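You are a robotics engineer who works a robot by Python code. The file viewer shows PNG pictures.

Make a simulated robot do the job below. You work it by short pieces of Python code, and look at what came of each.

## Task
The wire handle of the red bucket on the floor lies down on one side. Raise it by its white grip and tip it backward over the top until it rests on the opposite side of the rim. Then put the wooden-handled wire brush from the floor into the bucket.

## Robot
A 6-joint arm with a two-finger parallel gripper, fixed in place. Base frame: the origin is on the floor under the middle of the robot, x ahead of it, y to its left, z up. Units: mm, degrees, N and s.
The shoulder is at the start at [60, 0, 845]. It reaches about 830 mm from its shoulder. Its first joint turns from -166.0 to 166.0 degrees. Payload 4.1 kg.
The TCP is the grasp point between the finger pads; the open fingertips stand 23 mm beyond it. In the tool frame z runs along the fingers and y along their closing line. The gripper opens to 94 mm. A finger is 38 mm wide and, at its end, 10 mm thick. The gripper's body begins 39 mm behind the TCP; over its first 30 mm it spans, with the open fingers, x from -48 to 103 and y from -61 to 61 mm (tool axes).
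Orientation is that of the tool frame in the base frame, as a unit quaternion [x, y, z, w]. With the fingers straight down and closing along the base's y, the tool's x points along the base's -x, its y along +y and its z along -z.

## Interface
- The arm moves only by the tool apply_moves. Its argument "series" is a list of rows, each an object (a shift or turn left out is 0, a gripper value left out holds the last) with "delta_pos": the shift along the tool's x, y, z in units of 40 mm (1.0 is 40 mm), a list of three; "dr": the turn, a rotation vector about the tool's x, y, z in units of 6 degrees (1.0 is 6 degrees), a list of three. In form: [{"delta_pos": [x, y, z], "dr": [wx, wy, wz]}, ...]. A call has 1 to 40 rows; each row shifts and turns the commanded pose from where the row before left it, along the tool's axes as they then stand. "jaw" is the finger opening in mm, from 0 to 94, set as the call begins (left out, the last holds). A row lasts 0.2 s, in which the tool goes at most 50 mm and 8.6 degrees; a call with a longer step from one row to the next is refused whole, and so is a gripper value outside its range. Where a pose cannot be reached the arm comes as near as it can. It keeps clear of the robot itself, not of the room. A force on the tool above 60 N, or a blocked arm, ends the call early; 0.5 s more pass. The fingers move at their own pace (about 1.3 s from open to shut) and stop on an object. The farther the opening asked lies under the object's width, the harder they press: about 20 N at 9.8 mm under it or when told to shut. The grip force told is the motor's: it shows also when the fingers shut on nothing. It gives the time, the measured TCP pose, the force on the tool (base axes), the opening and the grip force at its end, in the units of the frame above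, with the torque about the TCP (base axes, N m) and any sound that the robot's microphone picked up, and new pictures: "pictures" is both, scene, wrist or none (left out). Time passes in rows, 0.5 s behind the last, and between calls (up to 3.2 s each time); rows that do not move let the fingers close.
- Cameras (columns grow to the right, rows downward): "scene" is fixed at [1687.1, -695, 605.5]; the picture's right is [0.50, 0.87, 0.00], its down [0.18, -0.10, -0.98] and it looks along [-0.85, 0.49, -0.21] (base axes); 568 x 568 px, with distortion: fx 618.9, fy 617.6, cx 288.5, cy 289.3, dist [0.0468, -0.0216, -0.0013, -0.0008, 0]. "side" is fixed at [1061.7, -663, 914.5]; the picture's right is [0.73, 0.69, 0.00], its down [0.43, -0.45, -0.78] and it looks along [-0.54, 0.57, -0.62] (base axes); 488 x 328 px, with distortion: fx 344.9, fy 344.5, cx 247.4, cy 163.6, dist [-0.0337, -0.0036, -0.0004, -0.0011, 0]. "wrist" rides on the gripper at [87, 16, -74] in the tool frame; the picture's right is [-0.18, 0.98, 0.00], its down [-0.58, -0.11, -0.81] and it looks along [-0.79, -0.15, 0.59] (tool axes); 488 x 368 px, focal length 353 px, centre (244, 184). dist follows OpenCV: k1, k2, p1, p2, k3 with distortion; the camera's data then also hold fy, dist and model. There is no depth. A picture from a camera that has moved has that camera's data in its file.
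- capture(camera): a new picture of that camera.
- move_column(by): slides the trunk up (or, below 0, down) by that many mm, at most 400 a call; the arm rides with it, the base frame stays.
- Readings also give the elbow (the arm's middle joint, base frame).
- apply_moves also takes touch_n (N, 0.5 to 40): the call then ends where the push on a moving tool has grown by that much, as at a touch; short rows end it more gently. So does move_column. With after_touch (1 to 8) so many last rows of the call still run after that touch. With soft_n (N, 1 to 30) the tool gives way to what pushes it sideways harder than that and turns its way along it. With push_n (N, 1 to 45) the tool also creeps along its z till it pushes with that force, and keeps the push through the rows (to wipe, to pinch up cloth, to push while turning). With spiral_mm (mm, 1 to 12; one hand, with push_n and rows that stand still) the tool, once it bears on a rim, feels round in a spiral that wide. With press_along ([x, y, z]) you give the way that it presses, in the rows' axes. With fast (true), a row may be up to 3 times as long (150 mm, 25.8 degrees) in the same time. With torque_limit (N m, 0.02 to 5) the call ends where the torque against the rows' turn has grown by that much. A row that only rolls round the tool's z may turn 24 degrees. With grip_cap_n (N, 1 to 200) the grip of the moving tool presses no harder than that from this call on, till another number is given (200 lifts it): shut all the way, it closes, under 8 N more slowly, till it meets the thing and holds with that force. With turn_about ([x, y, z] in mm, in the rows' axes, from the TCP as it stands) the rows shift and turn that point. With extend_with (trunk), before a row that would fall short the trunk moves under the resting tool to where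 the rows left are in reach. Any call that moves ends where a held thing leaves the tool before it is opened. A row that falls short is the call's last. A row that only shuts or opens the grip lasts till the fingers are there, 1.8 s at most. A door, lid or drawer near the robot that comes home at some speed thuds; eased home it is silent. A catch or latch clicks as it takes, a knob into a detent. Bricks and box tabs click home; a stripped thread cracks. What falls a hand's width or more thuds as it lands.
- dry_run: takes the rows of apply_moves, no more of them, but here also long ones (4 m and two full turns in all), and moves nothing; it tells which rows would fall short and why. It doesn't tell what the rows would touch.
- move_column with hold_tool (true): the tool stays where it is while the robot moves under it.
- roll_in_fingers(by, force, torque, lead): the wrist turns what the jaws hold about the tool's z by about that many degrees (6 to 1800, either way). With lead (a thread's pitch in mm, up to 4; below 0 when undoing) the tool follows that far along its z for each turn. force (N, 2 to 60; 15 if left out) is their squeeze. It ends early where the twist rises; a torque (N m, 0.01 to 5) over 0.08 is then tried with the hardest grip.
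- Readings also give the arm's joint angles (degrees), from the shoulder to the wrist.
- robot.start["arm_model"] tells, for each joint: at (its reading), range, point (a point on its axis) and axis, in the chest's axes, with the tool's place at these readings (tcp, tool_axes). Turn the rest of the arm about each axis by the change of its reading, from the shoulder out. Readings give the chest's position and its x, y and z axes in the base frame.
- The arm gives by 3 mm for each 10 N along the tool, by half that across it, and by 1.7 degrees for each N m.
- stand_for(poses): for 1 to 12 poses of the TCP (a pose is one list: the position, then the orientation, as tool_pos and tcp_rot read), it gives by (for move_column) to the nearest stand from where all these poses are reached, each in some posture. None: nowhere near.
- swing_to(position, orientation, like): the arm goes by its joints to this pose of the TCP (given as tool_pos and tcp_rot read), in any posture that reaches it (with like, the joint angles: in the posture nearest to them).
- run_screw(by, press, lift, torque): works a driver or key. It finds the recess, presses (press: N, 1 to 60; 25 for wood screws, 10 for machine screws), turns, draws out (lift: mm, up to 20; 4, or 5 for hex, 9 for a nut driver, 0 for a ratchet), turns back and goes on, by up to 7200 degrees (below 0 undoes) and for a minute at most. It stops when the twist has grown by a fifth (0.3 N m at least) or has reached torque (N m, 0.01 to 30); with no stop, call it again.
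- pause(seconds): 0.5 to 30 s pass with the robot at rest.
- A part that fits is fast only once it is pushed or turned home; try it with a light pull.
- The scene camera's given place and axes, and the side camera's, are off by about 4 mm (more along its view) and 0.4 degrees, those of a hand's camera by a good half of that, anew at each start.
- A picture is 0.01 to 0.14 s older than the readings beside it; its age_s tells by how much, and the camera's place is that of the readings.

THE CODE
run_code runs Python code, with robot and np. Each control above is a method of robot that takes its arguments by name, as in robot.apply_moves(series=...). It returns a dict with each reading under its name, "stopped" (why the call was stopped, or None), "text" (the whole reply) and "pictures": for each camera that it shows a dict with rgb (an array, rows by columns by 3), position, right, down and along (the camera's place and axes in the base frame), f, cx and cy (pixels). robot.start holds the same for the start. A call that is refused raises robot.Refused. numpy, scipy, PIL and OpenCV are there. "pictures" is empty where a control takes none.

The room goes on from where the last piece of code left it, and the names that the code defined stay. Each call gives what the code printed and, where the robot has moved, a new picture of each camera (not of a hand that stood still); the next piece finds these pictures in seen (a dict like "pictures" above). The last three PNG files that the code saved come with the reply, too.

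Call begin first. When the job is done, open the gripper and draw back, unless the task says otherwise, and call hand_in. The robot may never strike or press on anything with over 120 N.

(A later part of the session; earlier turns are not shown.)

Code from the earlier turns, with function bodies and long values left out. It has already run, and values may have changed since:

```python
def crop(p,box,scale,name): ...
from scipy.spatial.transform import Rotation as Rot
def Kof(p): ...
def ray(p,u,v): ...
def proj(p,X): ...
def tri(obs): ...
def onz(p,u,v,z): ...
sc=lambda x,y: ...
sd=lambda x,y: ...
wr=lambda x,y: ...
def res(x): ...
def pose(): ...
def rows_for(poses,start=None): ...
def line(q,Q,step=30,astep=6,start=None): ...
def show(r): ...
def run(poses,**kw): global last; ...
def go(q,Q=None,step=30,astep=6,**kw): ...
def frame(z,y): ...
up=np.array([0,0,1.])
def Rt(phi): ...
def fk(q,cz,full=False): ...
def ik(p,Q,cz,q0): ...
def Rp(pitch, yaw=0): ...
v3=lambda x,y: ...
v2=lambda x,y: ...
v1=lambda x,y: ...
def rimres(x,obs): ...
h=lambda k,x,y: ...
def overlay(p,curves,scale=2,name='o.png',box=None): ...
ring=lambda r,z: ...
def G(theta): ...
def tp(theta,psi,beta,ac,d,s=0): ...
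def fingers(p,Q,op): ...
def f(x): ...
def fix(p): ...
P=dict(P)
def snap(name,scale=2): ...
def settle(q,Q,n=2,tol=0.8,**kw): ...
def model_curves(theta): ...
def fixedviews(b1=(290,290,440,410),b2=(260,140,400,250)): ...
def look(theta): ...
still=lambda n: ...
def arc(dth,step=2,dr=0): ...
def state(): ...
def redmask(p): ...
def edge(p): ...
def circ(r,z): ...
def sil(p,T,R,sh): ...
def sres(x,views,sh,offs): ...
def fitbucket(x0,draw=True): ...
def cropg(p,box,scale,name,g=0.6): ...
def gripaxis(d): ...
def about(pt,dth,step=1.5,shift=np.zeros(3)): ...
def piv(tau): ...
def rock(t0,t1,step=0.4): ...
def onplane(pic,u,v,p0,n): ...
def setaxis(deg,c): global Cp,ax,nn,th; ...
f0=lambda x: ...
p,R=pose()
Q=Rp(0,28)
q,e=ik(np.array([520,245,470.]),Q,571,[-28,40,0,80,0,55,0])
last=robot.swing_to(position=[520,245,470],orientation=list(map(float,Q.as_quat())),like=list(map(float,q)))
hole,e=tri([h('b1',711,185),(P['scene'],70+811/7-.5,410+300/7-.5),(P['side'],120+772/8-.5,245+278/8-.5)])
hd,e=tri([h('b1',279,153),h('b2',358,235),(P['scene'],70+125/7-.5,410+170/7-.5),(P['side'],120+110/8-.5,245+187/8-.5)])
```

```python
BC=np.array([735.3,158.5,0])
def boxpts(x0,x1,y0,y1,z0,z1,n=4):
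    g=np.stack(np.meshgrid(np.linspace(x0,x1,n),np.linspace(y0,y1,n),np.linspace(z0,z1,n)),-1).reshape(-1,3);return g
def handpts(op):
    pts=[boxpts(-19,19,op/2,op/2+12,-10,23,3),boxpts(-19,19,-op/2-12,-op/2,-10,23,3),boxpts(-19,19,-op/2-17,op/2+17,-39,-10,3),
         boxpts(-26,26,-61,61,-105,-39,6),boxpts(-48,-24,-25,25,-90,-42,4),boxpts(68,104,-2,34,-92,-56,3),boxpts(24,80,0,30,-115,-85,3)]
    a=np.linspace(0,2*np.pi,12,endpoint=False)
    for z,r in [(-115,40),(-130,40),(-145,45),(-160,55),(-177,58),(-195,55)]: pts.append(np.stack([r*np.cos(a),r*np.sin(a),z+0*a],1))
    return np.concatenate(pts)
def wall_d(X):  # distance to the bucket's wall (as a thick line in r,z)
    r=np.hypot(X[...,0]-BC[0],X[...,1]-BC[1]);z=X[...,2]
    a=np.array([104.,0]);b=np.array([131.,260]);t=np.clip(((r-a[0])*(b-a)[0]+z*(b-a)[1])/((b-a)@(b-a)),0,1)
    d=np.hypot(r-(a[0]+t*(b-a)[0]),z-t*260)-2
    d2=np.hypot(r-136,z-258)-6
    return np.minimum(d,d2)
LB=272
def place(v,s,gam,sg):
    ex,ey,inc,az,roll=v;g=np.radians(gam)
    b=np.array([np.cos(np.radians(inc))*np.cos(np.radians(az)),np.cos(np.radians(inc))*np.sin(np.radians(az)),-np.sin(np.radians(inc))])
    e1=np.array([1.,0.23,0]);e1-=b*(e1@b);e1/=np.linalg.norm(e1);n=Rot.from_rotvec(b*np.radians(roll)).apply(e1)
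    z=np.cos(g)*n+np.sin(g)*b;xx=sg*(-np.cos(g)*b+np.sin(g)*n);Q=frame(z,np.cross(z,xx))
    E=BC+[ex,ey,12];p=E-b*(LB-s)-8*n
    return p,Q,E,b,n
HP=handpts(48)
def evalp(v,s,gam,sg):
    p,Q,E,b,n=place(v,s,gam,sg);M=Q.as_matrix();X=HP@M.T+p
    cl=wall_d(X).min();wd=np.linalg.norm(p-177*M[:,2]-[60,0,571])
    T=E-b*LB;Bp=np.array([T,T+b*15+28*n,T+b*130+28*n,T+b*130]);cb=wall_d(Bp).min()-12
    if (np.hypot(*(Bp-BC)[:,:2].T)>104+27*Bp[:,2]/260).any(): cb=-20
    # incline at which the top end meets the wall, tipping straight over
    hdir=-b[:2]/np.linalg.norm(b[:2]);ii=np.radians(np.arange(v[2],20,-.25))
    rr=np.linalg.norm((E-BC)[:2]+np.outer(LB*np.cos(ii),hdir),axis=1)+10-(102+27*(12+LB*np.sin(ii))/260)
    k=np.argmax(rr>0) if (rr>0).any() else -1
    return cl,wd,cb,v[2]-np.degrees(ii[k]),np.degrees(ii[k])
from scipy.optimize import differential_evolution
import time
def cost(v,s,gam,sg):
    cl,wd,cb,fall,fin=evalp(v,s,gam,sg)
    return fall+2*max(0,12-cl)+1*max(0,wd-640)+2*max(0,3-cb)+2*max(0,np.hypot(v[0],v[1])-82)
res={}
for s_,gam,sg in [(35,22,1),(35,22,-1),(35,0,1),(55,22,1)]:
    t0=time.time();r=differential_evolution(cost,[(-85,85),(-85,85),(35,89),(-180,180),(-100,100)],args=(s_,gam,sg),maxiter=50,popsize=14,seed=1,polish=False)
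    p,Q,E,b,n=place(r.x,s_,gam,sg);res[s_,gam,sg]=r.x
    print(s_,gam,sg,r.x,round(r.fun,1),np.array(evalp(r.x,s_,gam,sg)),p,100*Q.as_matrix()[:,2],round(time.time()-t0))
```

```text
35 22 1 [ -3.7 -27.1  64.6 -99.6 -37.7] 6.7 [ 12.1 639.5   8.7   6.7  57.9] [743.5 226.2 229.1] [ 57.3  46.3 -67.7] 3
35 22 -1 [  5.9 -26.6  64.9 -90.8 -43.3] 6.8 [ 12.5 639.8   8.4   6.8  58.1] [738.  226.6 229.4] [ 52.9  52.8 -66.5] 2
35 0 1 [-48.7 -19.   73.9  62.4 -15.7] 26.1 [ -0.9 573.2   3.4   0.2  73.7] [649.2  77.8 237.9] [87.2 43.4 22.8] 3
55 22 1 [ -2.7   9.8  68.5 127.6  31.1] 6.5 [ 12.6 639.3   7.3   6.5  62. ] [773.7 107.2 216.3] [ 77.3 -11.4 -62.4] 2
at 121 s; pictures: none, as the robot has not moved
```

```python
r=differential_evolution(cost,[(-85,85),(-85,85),(35,89),(70,140),(-100,100)],args=(38,20,1),maxiter=70,popsize=14,seed=2,polish=False)
vP=r.x;pP,QP,E,b_,n_=place(vP,38,20,1);print(vP,np.array(evalp(vP,38,20,1)),pP,100*QP.as_matrix())
bdir=np.array([np.cos(np.radians(31.9)),np.sin(np.radians(31.9)),0]);out=np.array([bdir[1],-bdir[0],0]);H0=np.array([391.8,-449.3,28])
rho,gam=np.radians(18),np.radians(20)
nG=-up*np.cos(rho)+out*np.sin(rho);zG=np.cos(gam)*nG+np.sin(gam)*bdir;xG=-np.cos(gam)*bdir+np.sin(gam)*nG;QG=frame(zG,np.cross(zG,xG))
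pG=H0+38*bdir-12.5*nG-1.0*out
print('grasp',pG,np.linalg.norm(pG-177*zG-[60,0,571]),'lowest',(QG.apply(handpts(46))+pG)[:,2].min())
for q0 in ([50,100,0,40,30,20,-90],[50,100,0,40,-90,-20,30]):
    print(ik(pG,QG,571,q0),ik(pG-70*zG,QG,571,q0))
for q0 in ([-10,80,0,50,60,20,-170],[-10,80,0,50,-60,20,-60],[-10,80,0,50,90,-20,120],[-10,80,0,50,-90,-20,0]):
    print(ik(pP,QP,571,q0))
ps=line(pG-90*zG+[0,0,10],QG,20,4)
q=np.array(last['joint angles'])
for p_,Q_ in ps[::3]+ps[-1:]:
    q,e=ik(p_,Q_,571,q);print(q,round(e,1))
```

```text
[ -7.7  25.9  64.9 125.6  32.1] [ 12.  638.6   7.5   6.5  58.4] [778.  105.5 226.6] [[ 54.4 -32.9  77.2]
 [-40.5 -90.9 -10.3]
 [ 73.5 -25.7 -62.7]]
grasp [ 421.5 -425.1   39.9] 624.5520246406039 lowest 2.3371642391018383
(array([  55.6,  102.3,    0. ,   46.9,   59.4,   22.5, -144.8]), np.float64(3.294834301547783e-13)) (array([  58.4,   86.1,    0. ,   70.7,   75.9,   20.7, -165.2]), np.float64(4.942815678746018e-13))
(array([  55.6,  102.3,    0. ,   46.9, -120.6,  -22.5,   35.2]), np.float64(4.1473879361067254e-13)) (array([  58.4,   86.1,    0. ,   70.7, -104.1,  -20.7,   14.8]), np.float64(3.5086378967400064e-13))
(array([  -9. ,   87.3,    0. ,   49. ,   23.1,  -11.4, -172. ]), np.float64(35.124983861948884))
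(array([-12. ,  92.2,   0. ,  37.1, -85.5,  15.2, -62.8]), np.float64(4.904792679824009e-13))
(array([-12. ,  92.2,   0. ,  37.2,  94.5, -15.2, 117.2]), np.float64(5.354840821182878e-13))
(array([-12. ,  92.2,   0. ,  37.1, -85.5,  15.2, -62.8]), np.float64(2.8497286393160653e-13))
[35.  69.6  0.  79.5  4.9 36.7 19.2] 0.0
[36.7 69.6  0.  81.6  2.3 30.8  8.6] 0.0
[38.8 69.8  0.  83.5  1.  24.6 -3.5] 0.0
[ 41.2  70.4   0.   85.    2.6  18.4 -18.4] 0.0
[ 44.   71.3   0.   85.9  10.8  13.  -40.2] 0.0
[ 47.2  72.6   0.   85.9  32.9   9.5 -76.2] 0.0
[  50.7   74.4    0.    84.9   62.6   10.1 -120. ] 0.0
[  54.3   76.7    0.    82.6   77.2   13.9 -148.7] 0.0
[  58.    79.4    0.    79.    79.    19.  -164.7] 0.0
[  59.2   80.5    0.    77.4   78.1   20.8 -168.4] 0.0
at 121 s; pictures: none, as the robot has not moved
```

```python
rho,gam=np.radians(10),np.radians(20)
nG=-up*np.cos(rho)+out*np.sin(rho);zG=np.cos(gam)*nG+np.sin(gam)*bdir;xG=-np.cos(gam)*bdir+np.sin(gam)*nG;QG=frame(zG,np.cross(zG,xG))
pG=H0+38*bdir-10*nG-0.5*out
print('grasp',pG,np.linalg.norm(pG-177*zG-[60,0,571]),'lowest',(QG.apply(handpts(52))+pG)[:,2].min(),ik(pG,QG,571,[50,100,0,40,30,20,-90]))
pre=pG-55*nG
go(pre+[0,0,50],QG,20,4,jaw=56);go(pre,QG,12,4)
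def brushpts(H,b,n):
    y=np.cross(n,b);o=[]
    for w,s0,s1 in[(16.5,5,130),(12.5,140,265)]:
        for sg in(-1,1): o.append(np.linspace(H+s0*b+sg*w*y,H+s1*b+sg*w*y,20))
    o.append(np.linspace(H,H+272*b,3));return np.concatenate(o)
w=snap('w');overlay(w,[(brushpts(H0,bdir,-up),(0,255,255)),(fingers(*pose(),last['opening']),(255,255,0))],2,'w.png')
_=fixedviews((40,340,220,480),(100,200,240,310))
```

```text
grasp [ 422.9 -427.3   37.8] 642.8159548456534 lowest 3.5652077877814605 (array([  55.7,  107.8,    0. ,   33.4,   37.1,   33.7, -119.7]), np.float64(2.1864658827188238e-13))
{'stopped': None, 'tool_pos': [413.4, -417.8, 141.8], 'tcp_rot': [-0.285, 0.939, -0.037, 0.189], 'wrist_force': [-0.1, 0.5, 0.3], 'torque': [-0.01, 0.01, 0.01], 'opening': 56.1, 'finger_force': 0.0, 'joint angles': [55.9, 81.6, 0.0, 68.5, 47.5, 27.0, -132.1], 'elbow': [235.3, -261.0, 582.3]}
{'stopped': None, 'tool_pos': [417.7, -418.7, 92.6], 'tcp_rot': [-0.285, 0.939, -0.036, 0.189], 'wrist_force': [-0.1, -0.3, -1.3], 'torque': [-0.01, -0.03, 0.0], 'opening': 56.1, 'finger_force': 0.0, 'joint angles': [55.6, 91.6, 0.0, 57.2, 45.5, 27.9, -129.5], 'elbow': [236.4, -257.9, 524.2]}
at 128 s; pictures: scene, wrist, side, w.png, a.png, b.png
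```

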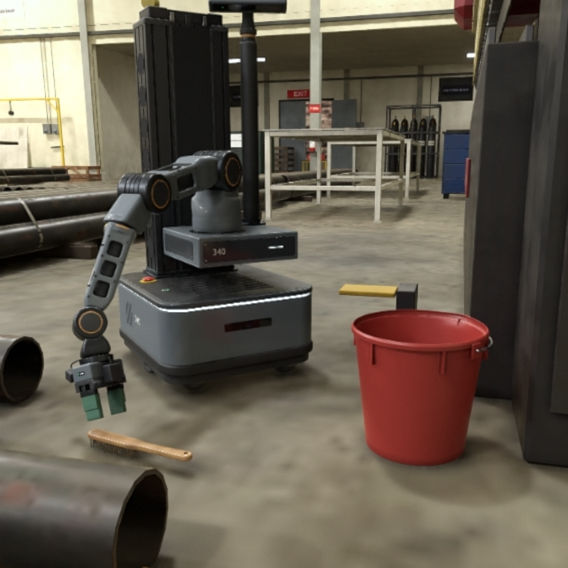

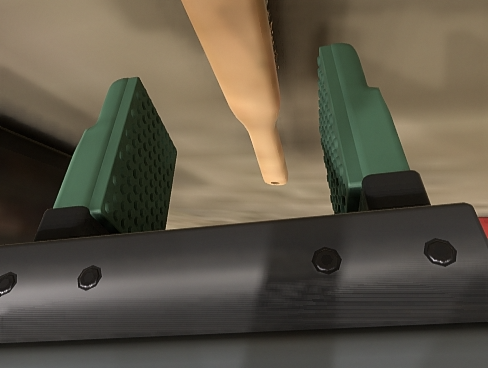

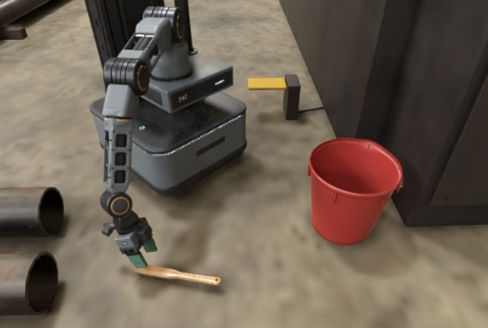

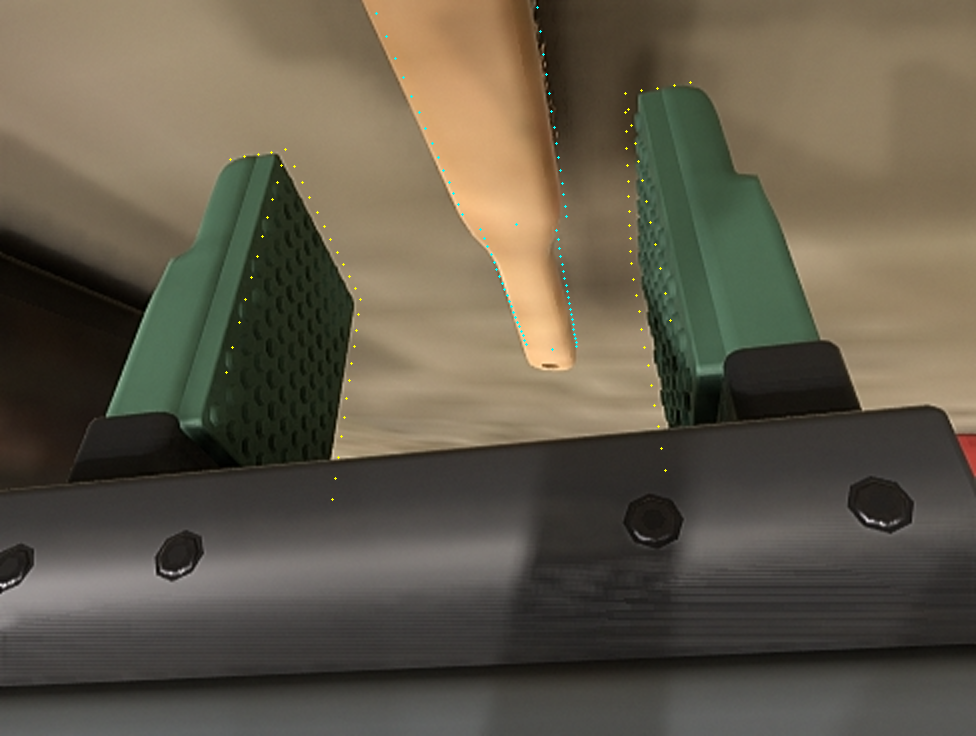

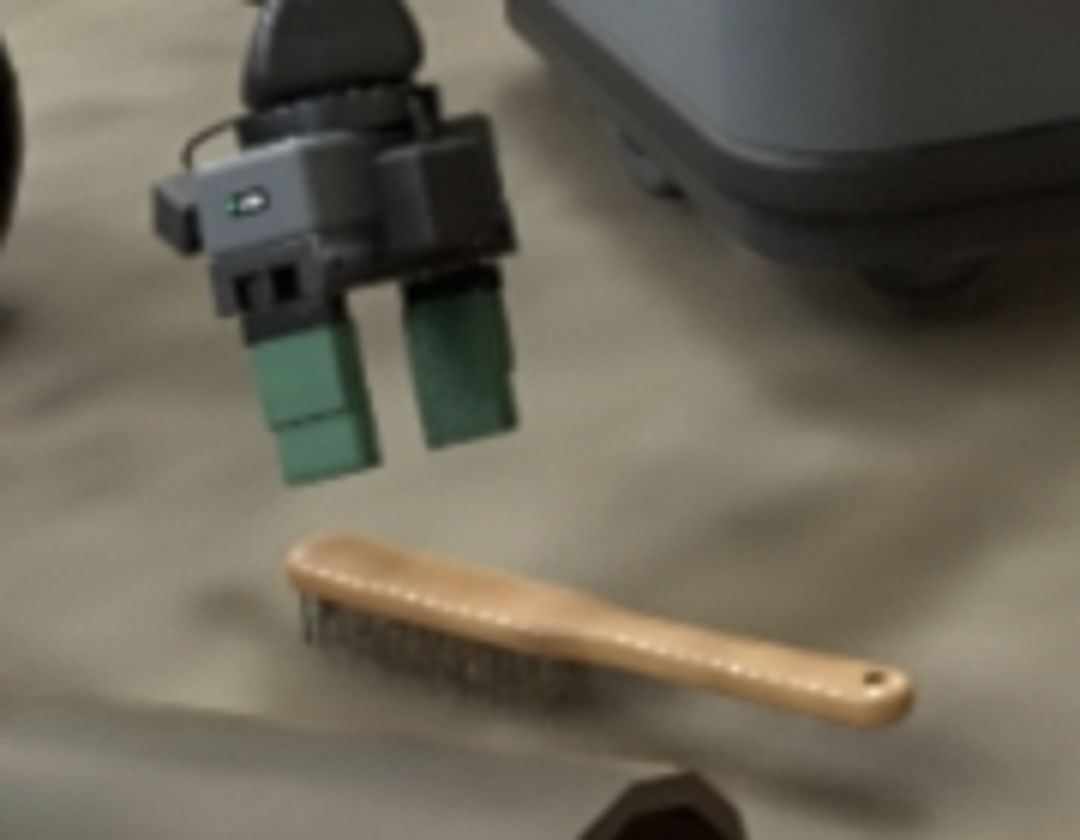

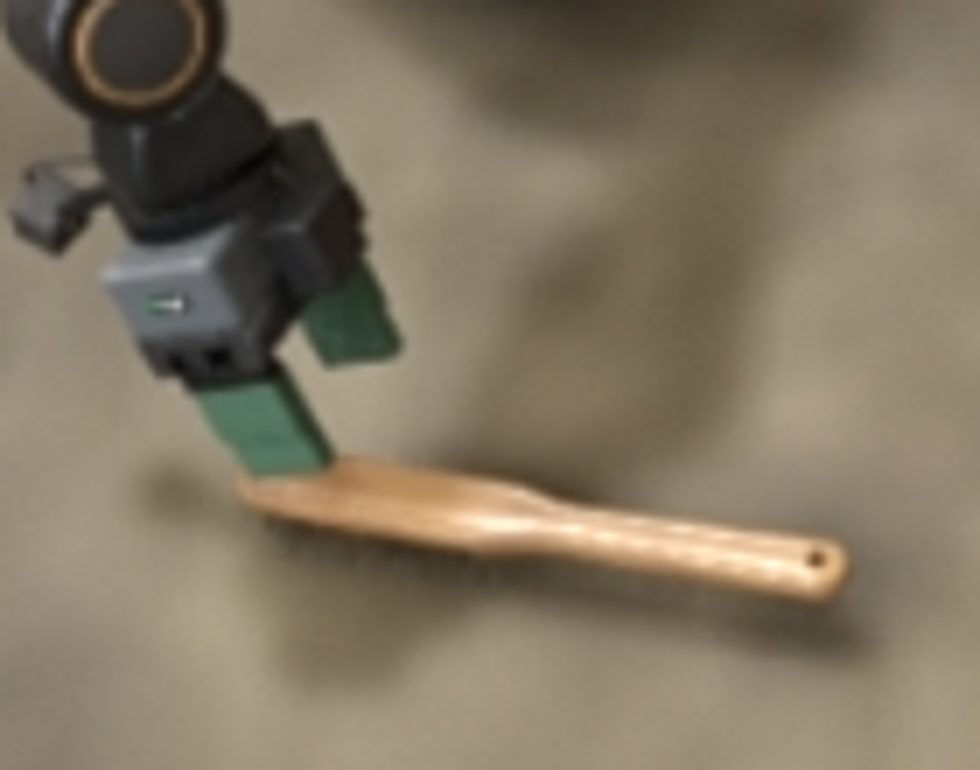

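```python
go(pG+0.7*out,QG,step=4,touch_n=4);print(pG)
w=snap('w');overlay(w,[(brushpts(H0,bdir,-up),(0,255,255)),(fingers(*pose(),last['opening']),(255,255,0))],2,'w.png')
_=fixedviews((40,360,220,480),(100,210,240,310))
```

```text
{'stopped': None, 'tool_pos': [423.8, -428.6, 37.0], 'tcp_rot': [-0.283, 0.939, -0.033, 0.193], 'wrist_force': [-0.7, -0.8, -0.1], 'torque': [0.01, -0.05, 0.0], 'opening': 56.1, 'finger_force': 0.0, 'joint angles': [55.9, 109.1, 0.0, 30.5, 36.2, 35.3, -118.5], 'elbow': [218.6, -232.6, 435.3]}
[ 422.9 -427.3   37.8]
at 131 s; pictures: scene, wrist, side, w.png, a.png, b.png
```

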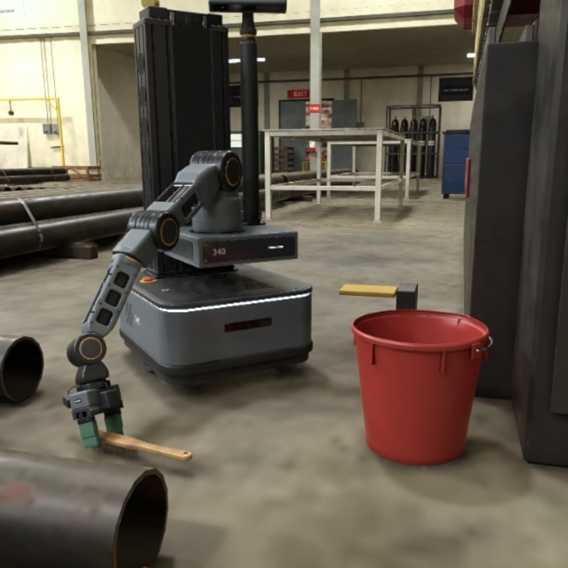

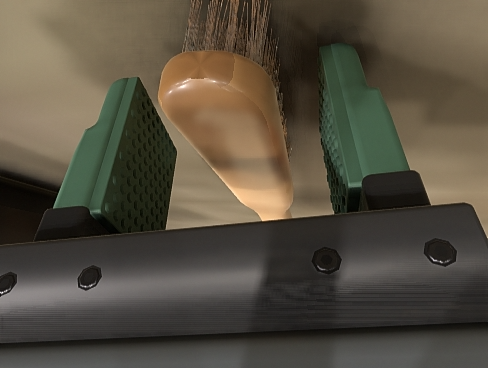

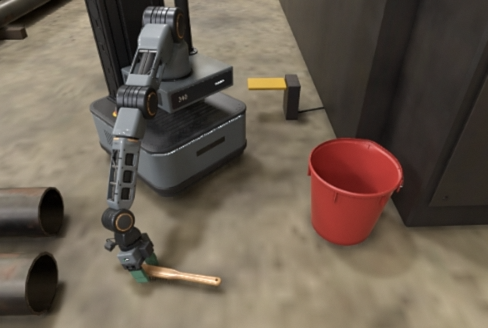

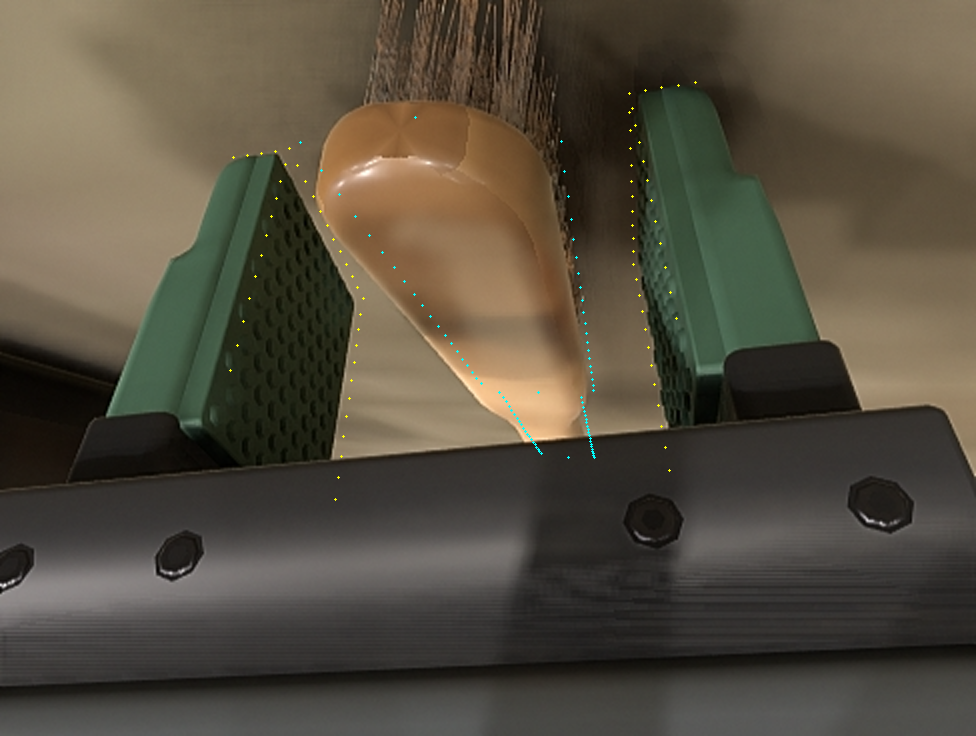

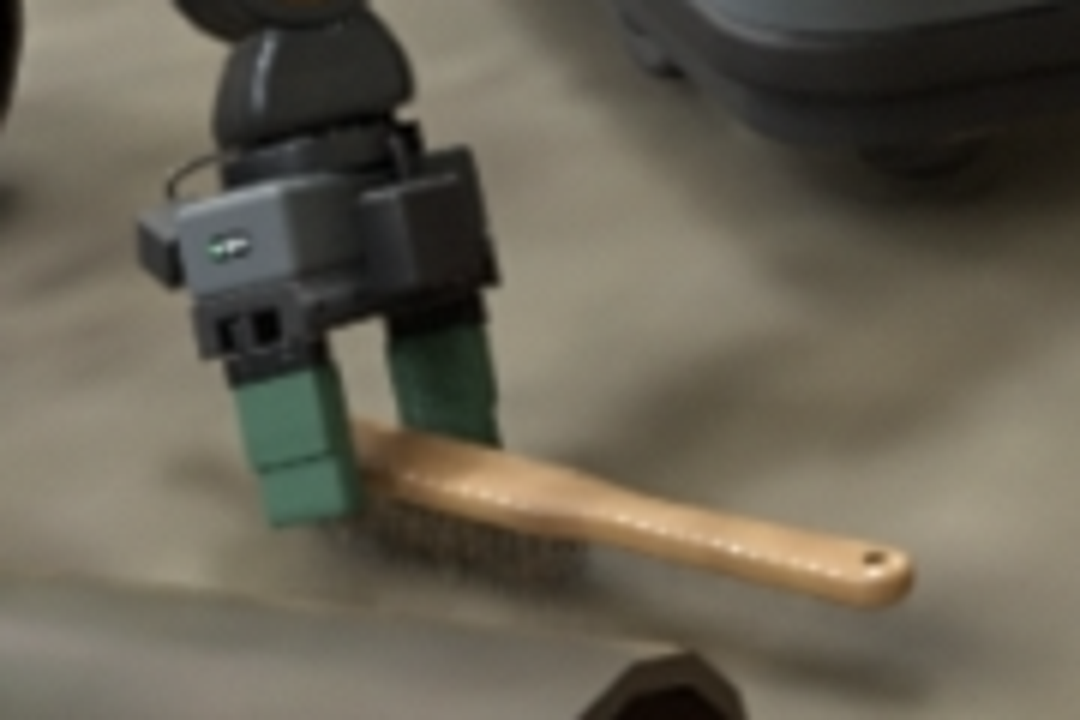

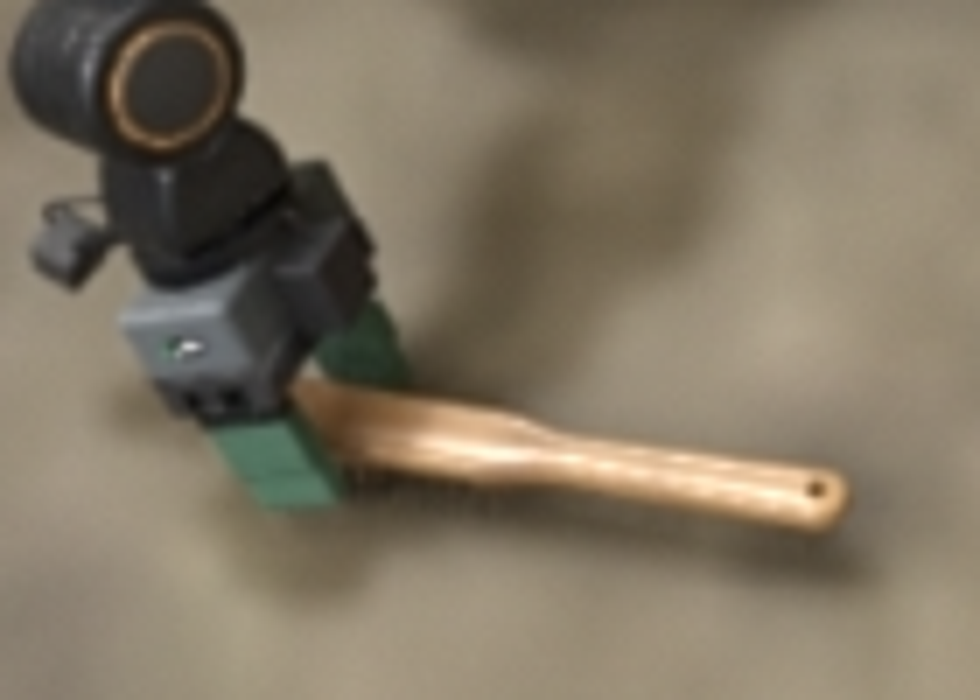

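```python
last=robot.apply_moves(series=still(8),jaw=0,grip_cap_n=200);show(last)
snap('w0')
p,R=pose();go(p+[0,0,45]-8*out,R,step=5)
last=robot.pause(seconds=1);show(last)
w=snap('w');a,b=fixedviews((40,330,220,480),(100,190,240,310))
```

```text
{'stopped': None, 'tool_pos': [423.8, -428.5, 36.7], 'tcp_rot': [-0.283, 0.939, -0.032, 0.192], 'wrist_force': [-0.2, 0.0, 0.0], 'torque': [0.02, 0.06, 0.0], 'opening': 30.3, 'finger_force': 20.2, 'joint angles': [55.9, 109.2, 0.0, 30.4, 36.2, 35.4, -118.4], 'elbow': [219.8, -234.5, 432.5]}
   mean force: [-0.04, -0.14, 0.23]
{'stopped': None, 'tool_pos': [420.8, -422.2, 82.1], 'tcp_rot': [-0.284, 0.939, -0.033, 0.192], 'wrist_force': [-0.7, 0.4, -1.1], 'torque': [-0.06, 0.07, -0.01], 'opening': 30.3, 'finger_force': 20.5, 'joint angles': [55.7, 94.4, 0.0, 52.8, 43.9, 29.3, -127.5], 'elbow': [236.1, -257.6, 509.4]}
{'stopped': None, 'tool_pos': [420.9, -421.5, 80.6], 'tcp_rot': [-0.285, 0.939, -0.032, 0.191], 'wrist_force': [0.5, 0.7, -0.8], 'torque': [-0.07, -0.01, 0.02], 'opening': 30.3, 'finger_force': 20.7, 'joint angles': [55.7, 94.6, 0.0, 52.7, 43.9, 29.3, -127.5], 'elbow': [234.6, -254.7, 508.3]}
   mean force: [0.07, 0.36, -1.03]
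at 137 s; pictures: scene, wrist, side, w.png, a.png, b.png
```

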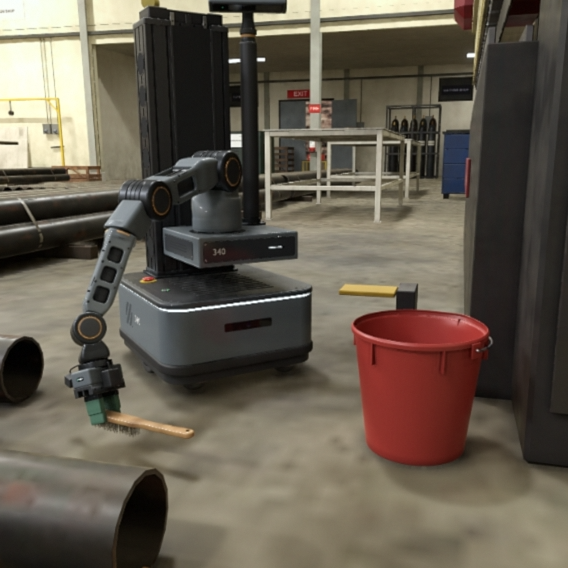

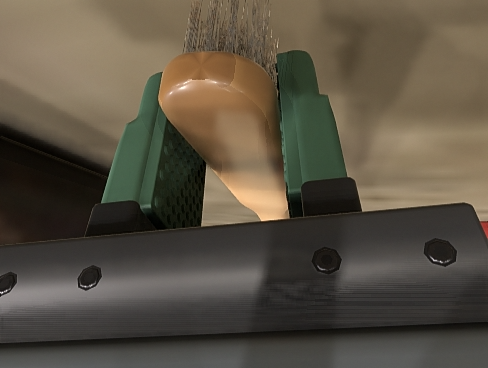

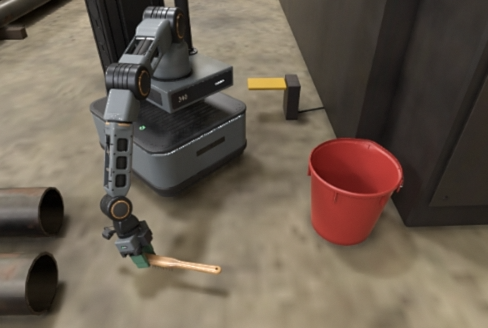

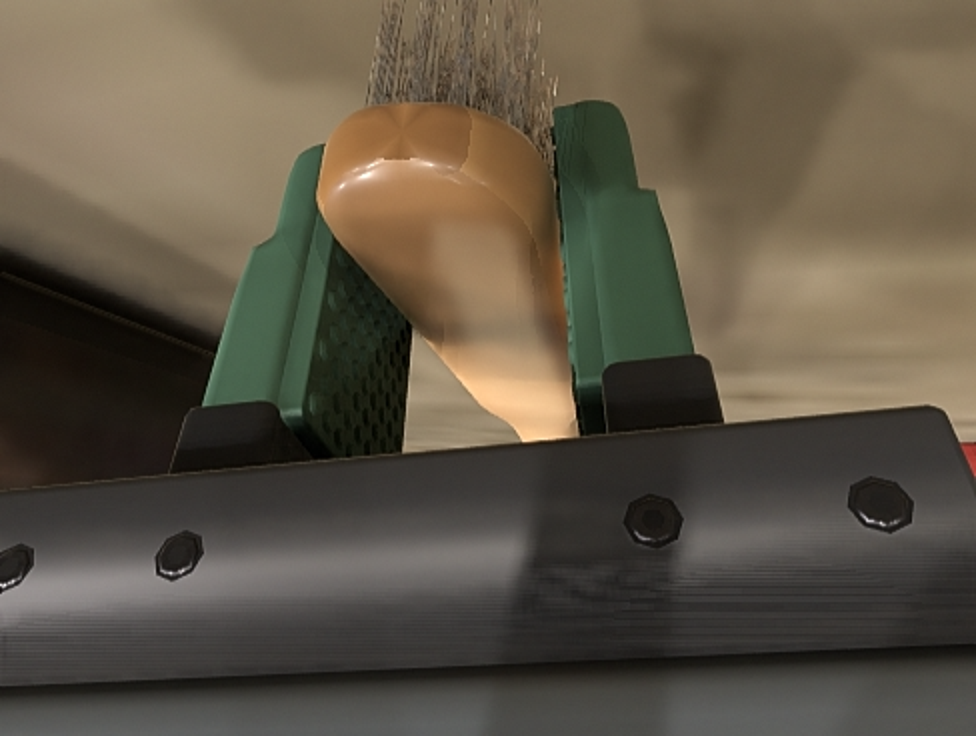

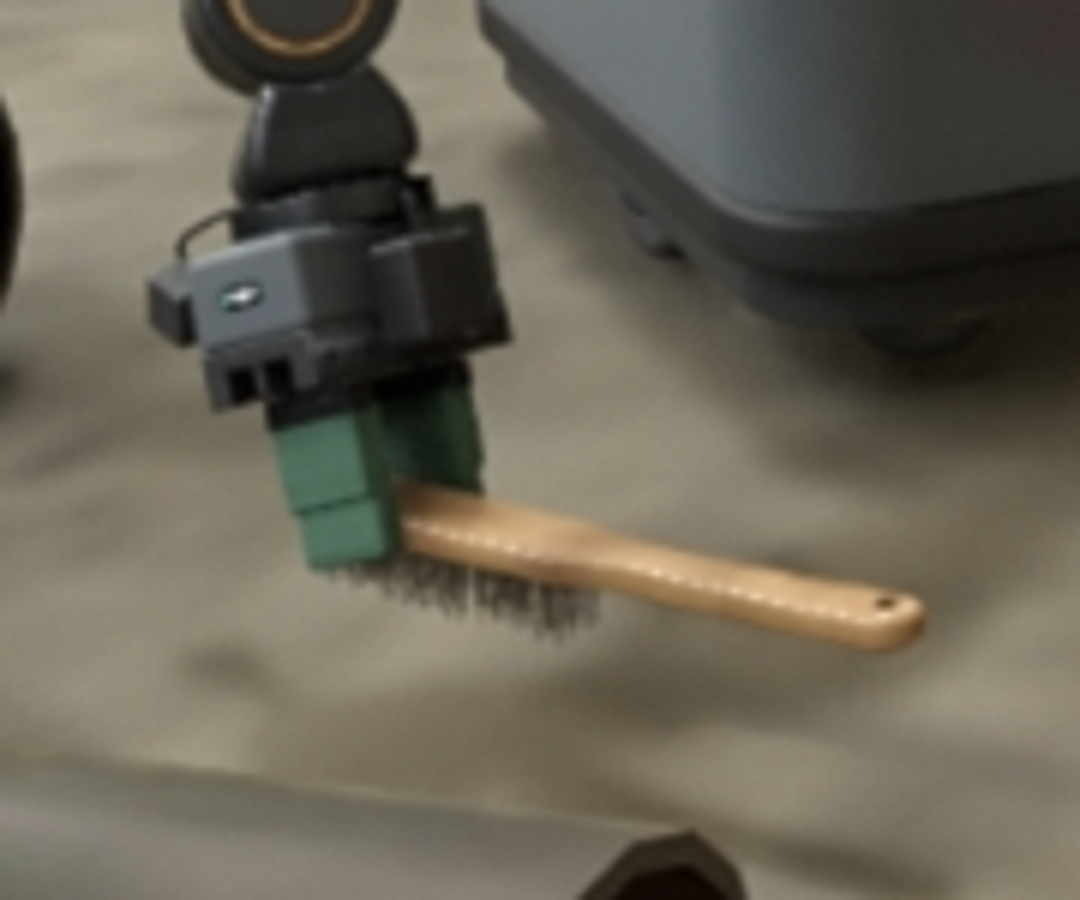

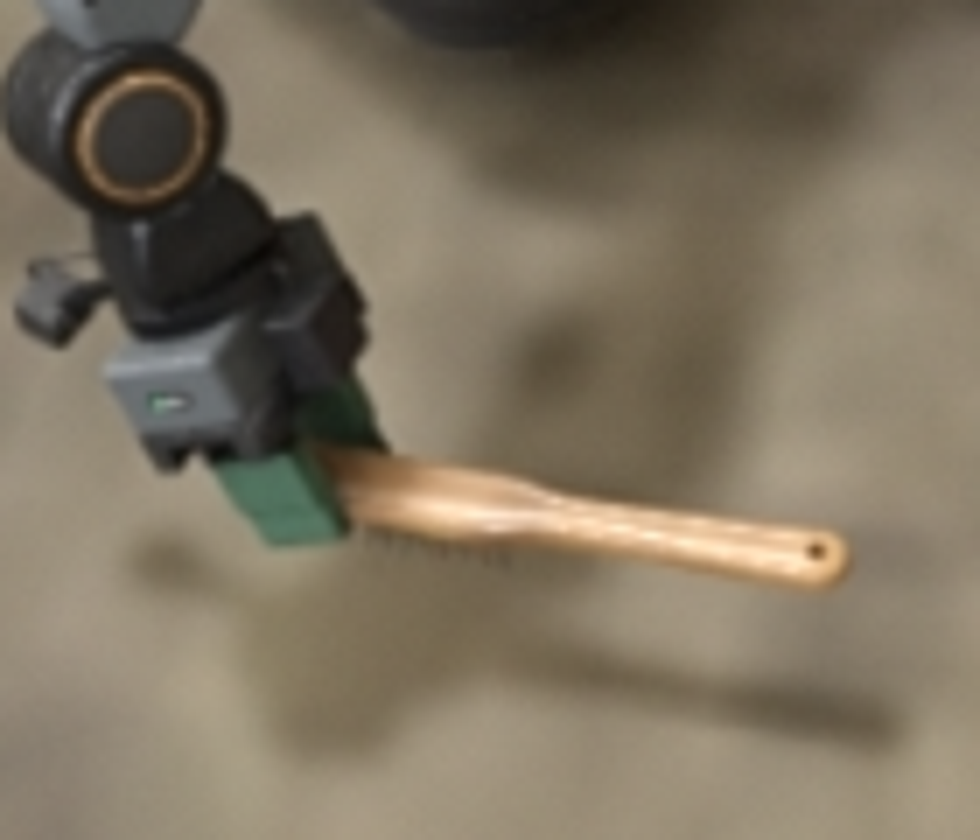

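```python
p,R=pose()
hole2,e=tri([(a,40+885/6-.5,330+603/6-.5),(b,100+817/7-.5,190+551/7-.5)])
hole1,_=tri([(P['scene'],70+811/7-.5,410+300/7-.5),(P['side'],120+772/8-.5,245+278/8-.5)]);print(hole2-hole1,e,p-[423.8,-428.5,36.7])
pg,Rg=np.array([423.8,-428.5,36.7]),Rot.from_quat([-0.283,0.939,-0.032,0.192])
tipT=Rg.inv().apply(np.array([621.5,-305,32])-pg);headT=Rg.inv().apply(H0-pg);print(tipT,headT)
BT=np.concatenate([np.linspace(headT,tipT,20),np.linspace(headT+Rg.inv().apply(10*bdir-28*up),headT+Rg.inv().apply(130*bdir-28*up),8)])
print('tip at place',QP.apply(tipT)+pP-BC,'head',QP.apply(headT)+pP-BC)
way=[(np.array([420,-390,300.]),R),(np.array([560,-230,500.]),Rot.from_euler('z',25,degrees=True)*R),(np.array([700,-40,540.]),QP),(pP+[0,0,300],QP),(pP,QP)]
st=pose();q=np.array(last['joint angles']);legs=[]
for w_,Q_ in way:
    L=line(w_,Q_,20,3,start=st);legs.append(L);st=L[-1]
    for i,(p_,Qi) in enumerate(L):
        q,e=ik(p_,Qi,571,q)
        if i%4==0 or i==len(L)-1:
            Bw=Qi.apply(BT)+p_;print(p_,q,round(e,1),'tip',Bw[19],'clear',round(wall_d(Bw).min()),round(wall_d(Qi.apply(handpts(32))+p_).min()))
    print()
```

```text
[-2.3  6.1 45. ] [0. 0.] [-2.9  7.  43.9]
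[-217.     1.6   85.2] [38.8  0.7 -5.1]
tip at place [-9.9 24.6 13.2] head [ 59.7 -68.8 258.2]
[ 420.8 -418.9   98.9] [  55.5   90.7    0.    57.8   45.2   28.4 -128.9] 0.0 tip [ 618.1 -294.7   93.6] clear 350 484
[ 420.5 -408.4  172. ] [  54.8   76.1    0.    74.2   47.9   26.9 -131.4] 0.0 tip [ 617.8 -284.2  166.8] clear 329 465
[ 420.2 -397.9  245.2] [  54.2   63.5    0.    85.3   45.8   27.8 -128.4] 0.0 tip [ 617.5 -273.7  239.9] clear 306 456
[ 420. -390.  300.] [  53.7   54.6    0.    91.2   42.2   29.7 -123.7] 0.0 tip [ 617.2 -265.8  294.7] clear 301 457

[ 429.3 -379.3  313.3] [  52.2   52.6    0.    92.3   41.1   30.5 -122.6] 0.0 tip [ 622.9 -249.4  308.1] clear 285 444
[ 466.7 -336.7  366.7] [  46.1   45.4    0.    94.5   36.1   34.6 -117.3] 0.0 tip [ 643.8 -185.2  361.4] clear 237 398
[ 504. -294.  420.] [  39.9   39.7    0.    93.5   31.3   40.3 -111.7] 0.0 tip [ 662.4 -123.   414.7] clear 214 363
[ 541.3 -251.3  473.3] [  33.9   36.     0.    89.3   27.3   47.5 -106.7] 0.0 tip [678.8 -63.1 468.1] clear 224 342
[ 560. -230.  500.] [  31.    35.1    0.    85.9   25.7   51.6 -104.6] 0.0 tip [686.3 -34.1 494.7] clear 239 337

[ 563.9 -224.7  501.1] [  30.    34.6    0.    86.4   24.9   50.2 -105.8] 0.0 tip [683.  -24.6 490.9] clear 233 333
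[ 579.4 -203.6  505.6] [  26.    33.1    0.    88.1   21.3   44.6 -110.6] 0.0 tip [669.6   9.  473.6] clear 211 318
[ 595.  -182.5  510. ] [  22.2   31.9    0.    89.6   17.4   39.  -115. ] 0.0 tip [656.2  35.2 453.4] clear 190 304
[ 610.6 -161.4  514.4] [  18.5   31.1    0.    90.7   13.    33.4 -118.9] 0.0 tip [644.   53.9 431.5] clear 168 291
[ 626.1 -140.3  518.9] [  15.    30.7    0.    91.6    7.9   28.  -122.3] 0.0 tip [634.1  65.2 409. ] clear 145 280
[ 641.7 -119.2  523.3] [  11.8   30.7    0.    92.1    1.9   22.8 -125. ] 0.0 tip [627.7  69.4 387. ] clear 123 271
[657.2 -98.1 527.8] [   8.8   31.     0.    92.2   -5.2   17.8 -126.7] 0.0 tip [625.6  67.3 366.5] clear 103 264
[672.8 -76.9 532.2] [   6.2   31.8    0.    91.9  -14.2   13.2 -126.9] 0.0 tip [628.5  59.9 348.7] clear 85 258
[688.3 -55.8 536.7] [   3.9   32.9    0.    91.1  -26.3    9.  -124.2] 0.0 tip [637.1  48.3 334.4] clear 71 255
[700. -40. 540.] [   2.5   33.9    0.    90.2  -39.5    6.3 -118.2] 0.0 tip [647.3  37.6 326.6] clear 64 254

[708.7 -23.8 538.5] [   0.6   35.4    0.    87.9  -43.7    7.9 -112.9] 0.0 tip [656.   53.8 325.1] clear 61 248
[743.4  40.8 532.6] [  -6.2   42.6    0.    76.6  -46.1   14.9 -106.9] 0.0 tip [690.7 118.5 319.1] clear 90 233
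[778.  105.5 526.6] [ -12.    52.3    0.    60.3  -41.3   23.4 -109.3] 0.0 tip [725.4 183.1 313.2] clear 115 233

[778.  105.5 506.6] [ -12.    53.8    0.    61.1  -45.1   21.7 -105.2] 0.0 tip [725.4 183.1 293.2] clear 108 213
[778.  105.5 426.6] [-12.   61.3   0.   61.5 -63.4  17.  -85.8] 0.0 tip [725.4 183.1 213.2] clear 96 137
[778.  105.5 346.6] [-12.   71.1   0.   57.1 -81.6  15.3 -66.9] 0.0 tip [725.4 183.1 133.2] clear 57 68
[778.  105.5 266.6] [-12.   83.8   0.   46.6 -89.7  15.2 -58.5] 0.0 tip [725.4 183.1  53.2] clear 25 21
[778.  105.5 226.6] [-12.   92.2   0.   37.1 -85.5  15.2 -62.8] 0.0 tip [725.4 183.1  13.2] clear 16 13
at 137 s; pictures: none, as the robot has not moved
```

```python
go([420,-390,300],R,18,3)
go([560,-230,500],Rot.from_euler('z',25,degrees=True)*R,18,3)
print(last['opening'])
go([745,55,560],QP,14,2.5)
go(pP+[0,0,300],QP,12,2.5)
w=snap('w');a,b=fixedviews((340,140,520,400),(270,20,420,220))
p,R=pose();cur=[(R.apply(BT)+p,(0,255,255))]
overlay(a,cur,4,'a.png',(320,130,530,400));overlay(b,cur,5,'b.png',(260,20,430,220))
```

```text
{'stopped': None, 'tool_pos': [420.2, -390.6, 301.1], 'tcp_rot': [-0.285, 0.939, -0.032, 0.191], 'wrist_force': [0.3, -0.1, -0.7], 'torque': [-0.04, 0.08, -0.03], 'opening': 30.3, 'finger_force': 19.8, 'joint angles': [53.7, 54.3, 0.0, 91.4, 42.2, 29.7, -123.6], 'elbow': [223.1, -221.2, 723.5]}
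{'stopped': None, 'tool_pos': [560.3, -232.5, 501.7], 'tcp_rot': [-0.478, 0.857, 0.012, 0.193], 'wrist_force': [0.3, -0.4, -2.5], 'torque': [-0.04, 0.04, 0.02], 'opening': 30.3, 'finger_force': 20.2, 'joint angles': [31.2, 35.1, 0.0, 85.5, 25.6, 52.0, -104.0], 'elbow': [239.7, -108.0, 804.4]}
30.3
{'stopped': None, 'tool_pos': [730.6, 37.3, 555.2], 'tcp_rot': [0.87, -0.266, 0.41, -0.061], 'wrist_force': [0.0, 0.3, -0.9], 'torque': [-0.04, 0.0, 0.01], 'opening': 30.3, 'finger_force': 19.8, 'joint angles': [-6.1, 39.0, 0.0, 77.5, -36.4, 19.0, -109.8], 'elbow': [282.1, 23.5, 789.7]}
{'stopped': None, 'tool_pos': [743.7, 58.9, 559.1], 'tcp_rot': [0.876, -0.206, 0.433, -0.046], 'wrist_force': [0.7, -0.4, -1.6], 'torque': [-0.07, 0.03, 0.01], 'opening': 30.3, 'finger_force': 20.1, 'joint angles': [-7.9, 40.8, 0.0, 74.7, -41.2, 18.2, -111.4], 'elbow': [286.2, 33.3, 782.9]}
{'stopped': None, 'tool_pos': [776.7, 104.7, 525.4], 'tcp_rot': [0.878, -0.208, 0.429, -0.046], 'wrist_force': [0.4, -0.3, -1.4], 'torque': [-0.02, 0.01, -0.01], 'opening': 30.3, 'finger_force': 19.9, 'joint angles': [-11.9, 52.0, 0.0, 60.7, -40.7, 23.0, -109.8], 'elbow': [322.7, 51.2, 735.2]}
at 155 s; pictures: scene, wrist, side, w.png, a.png, b.png
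```

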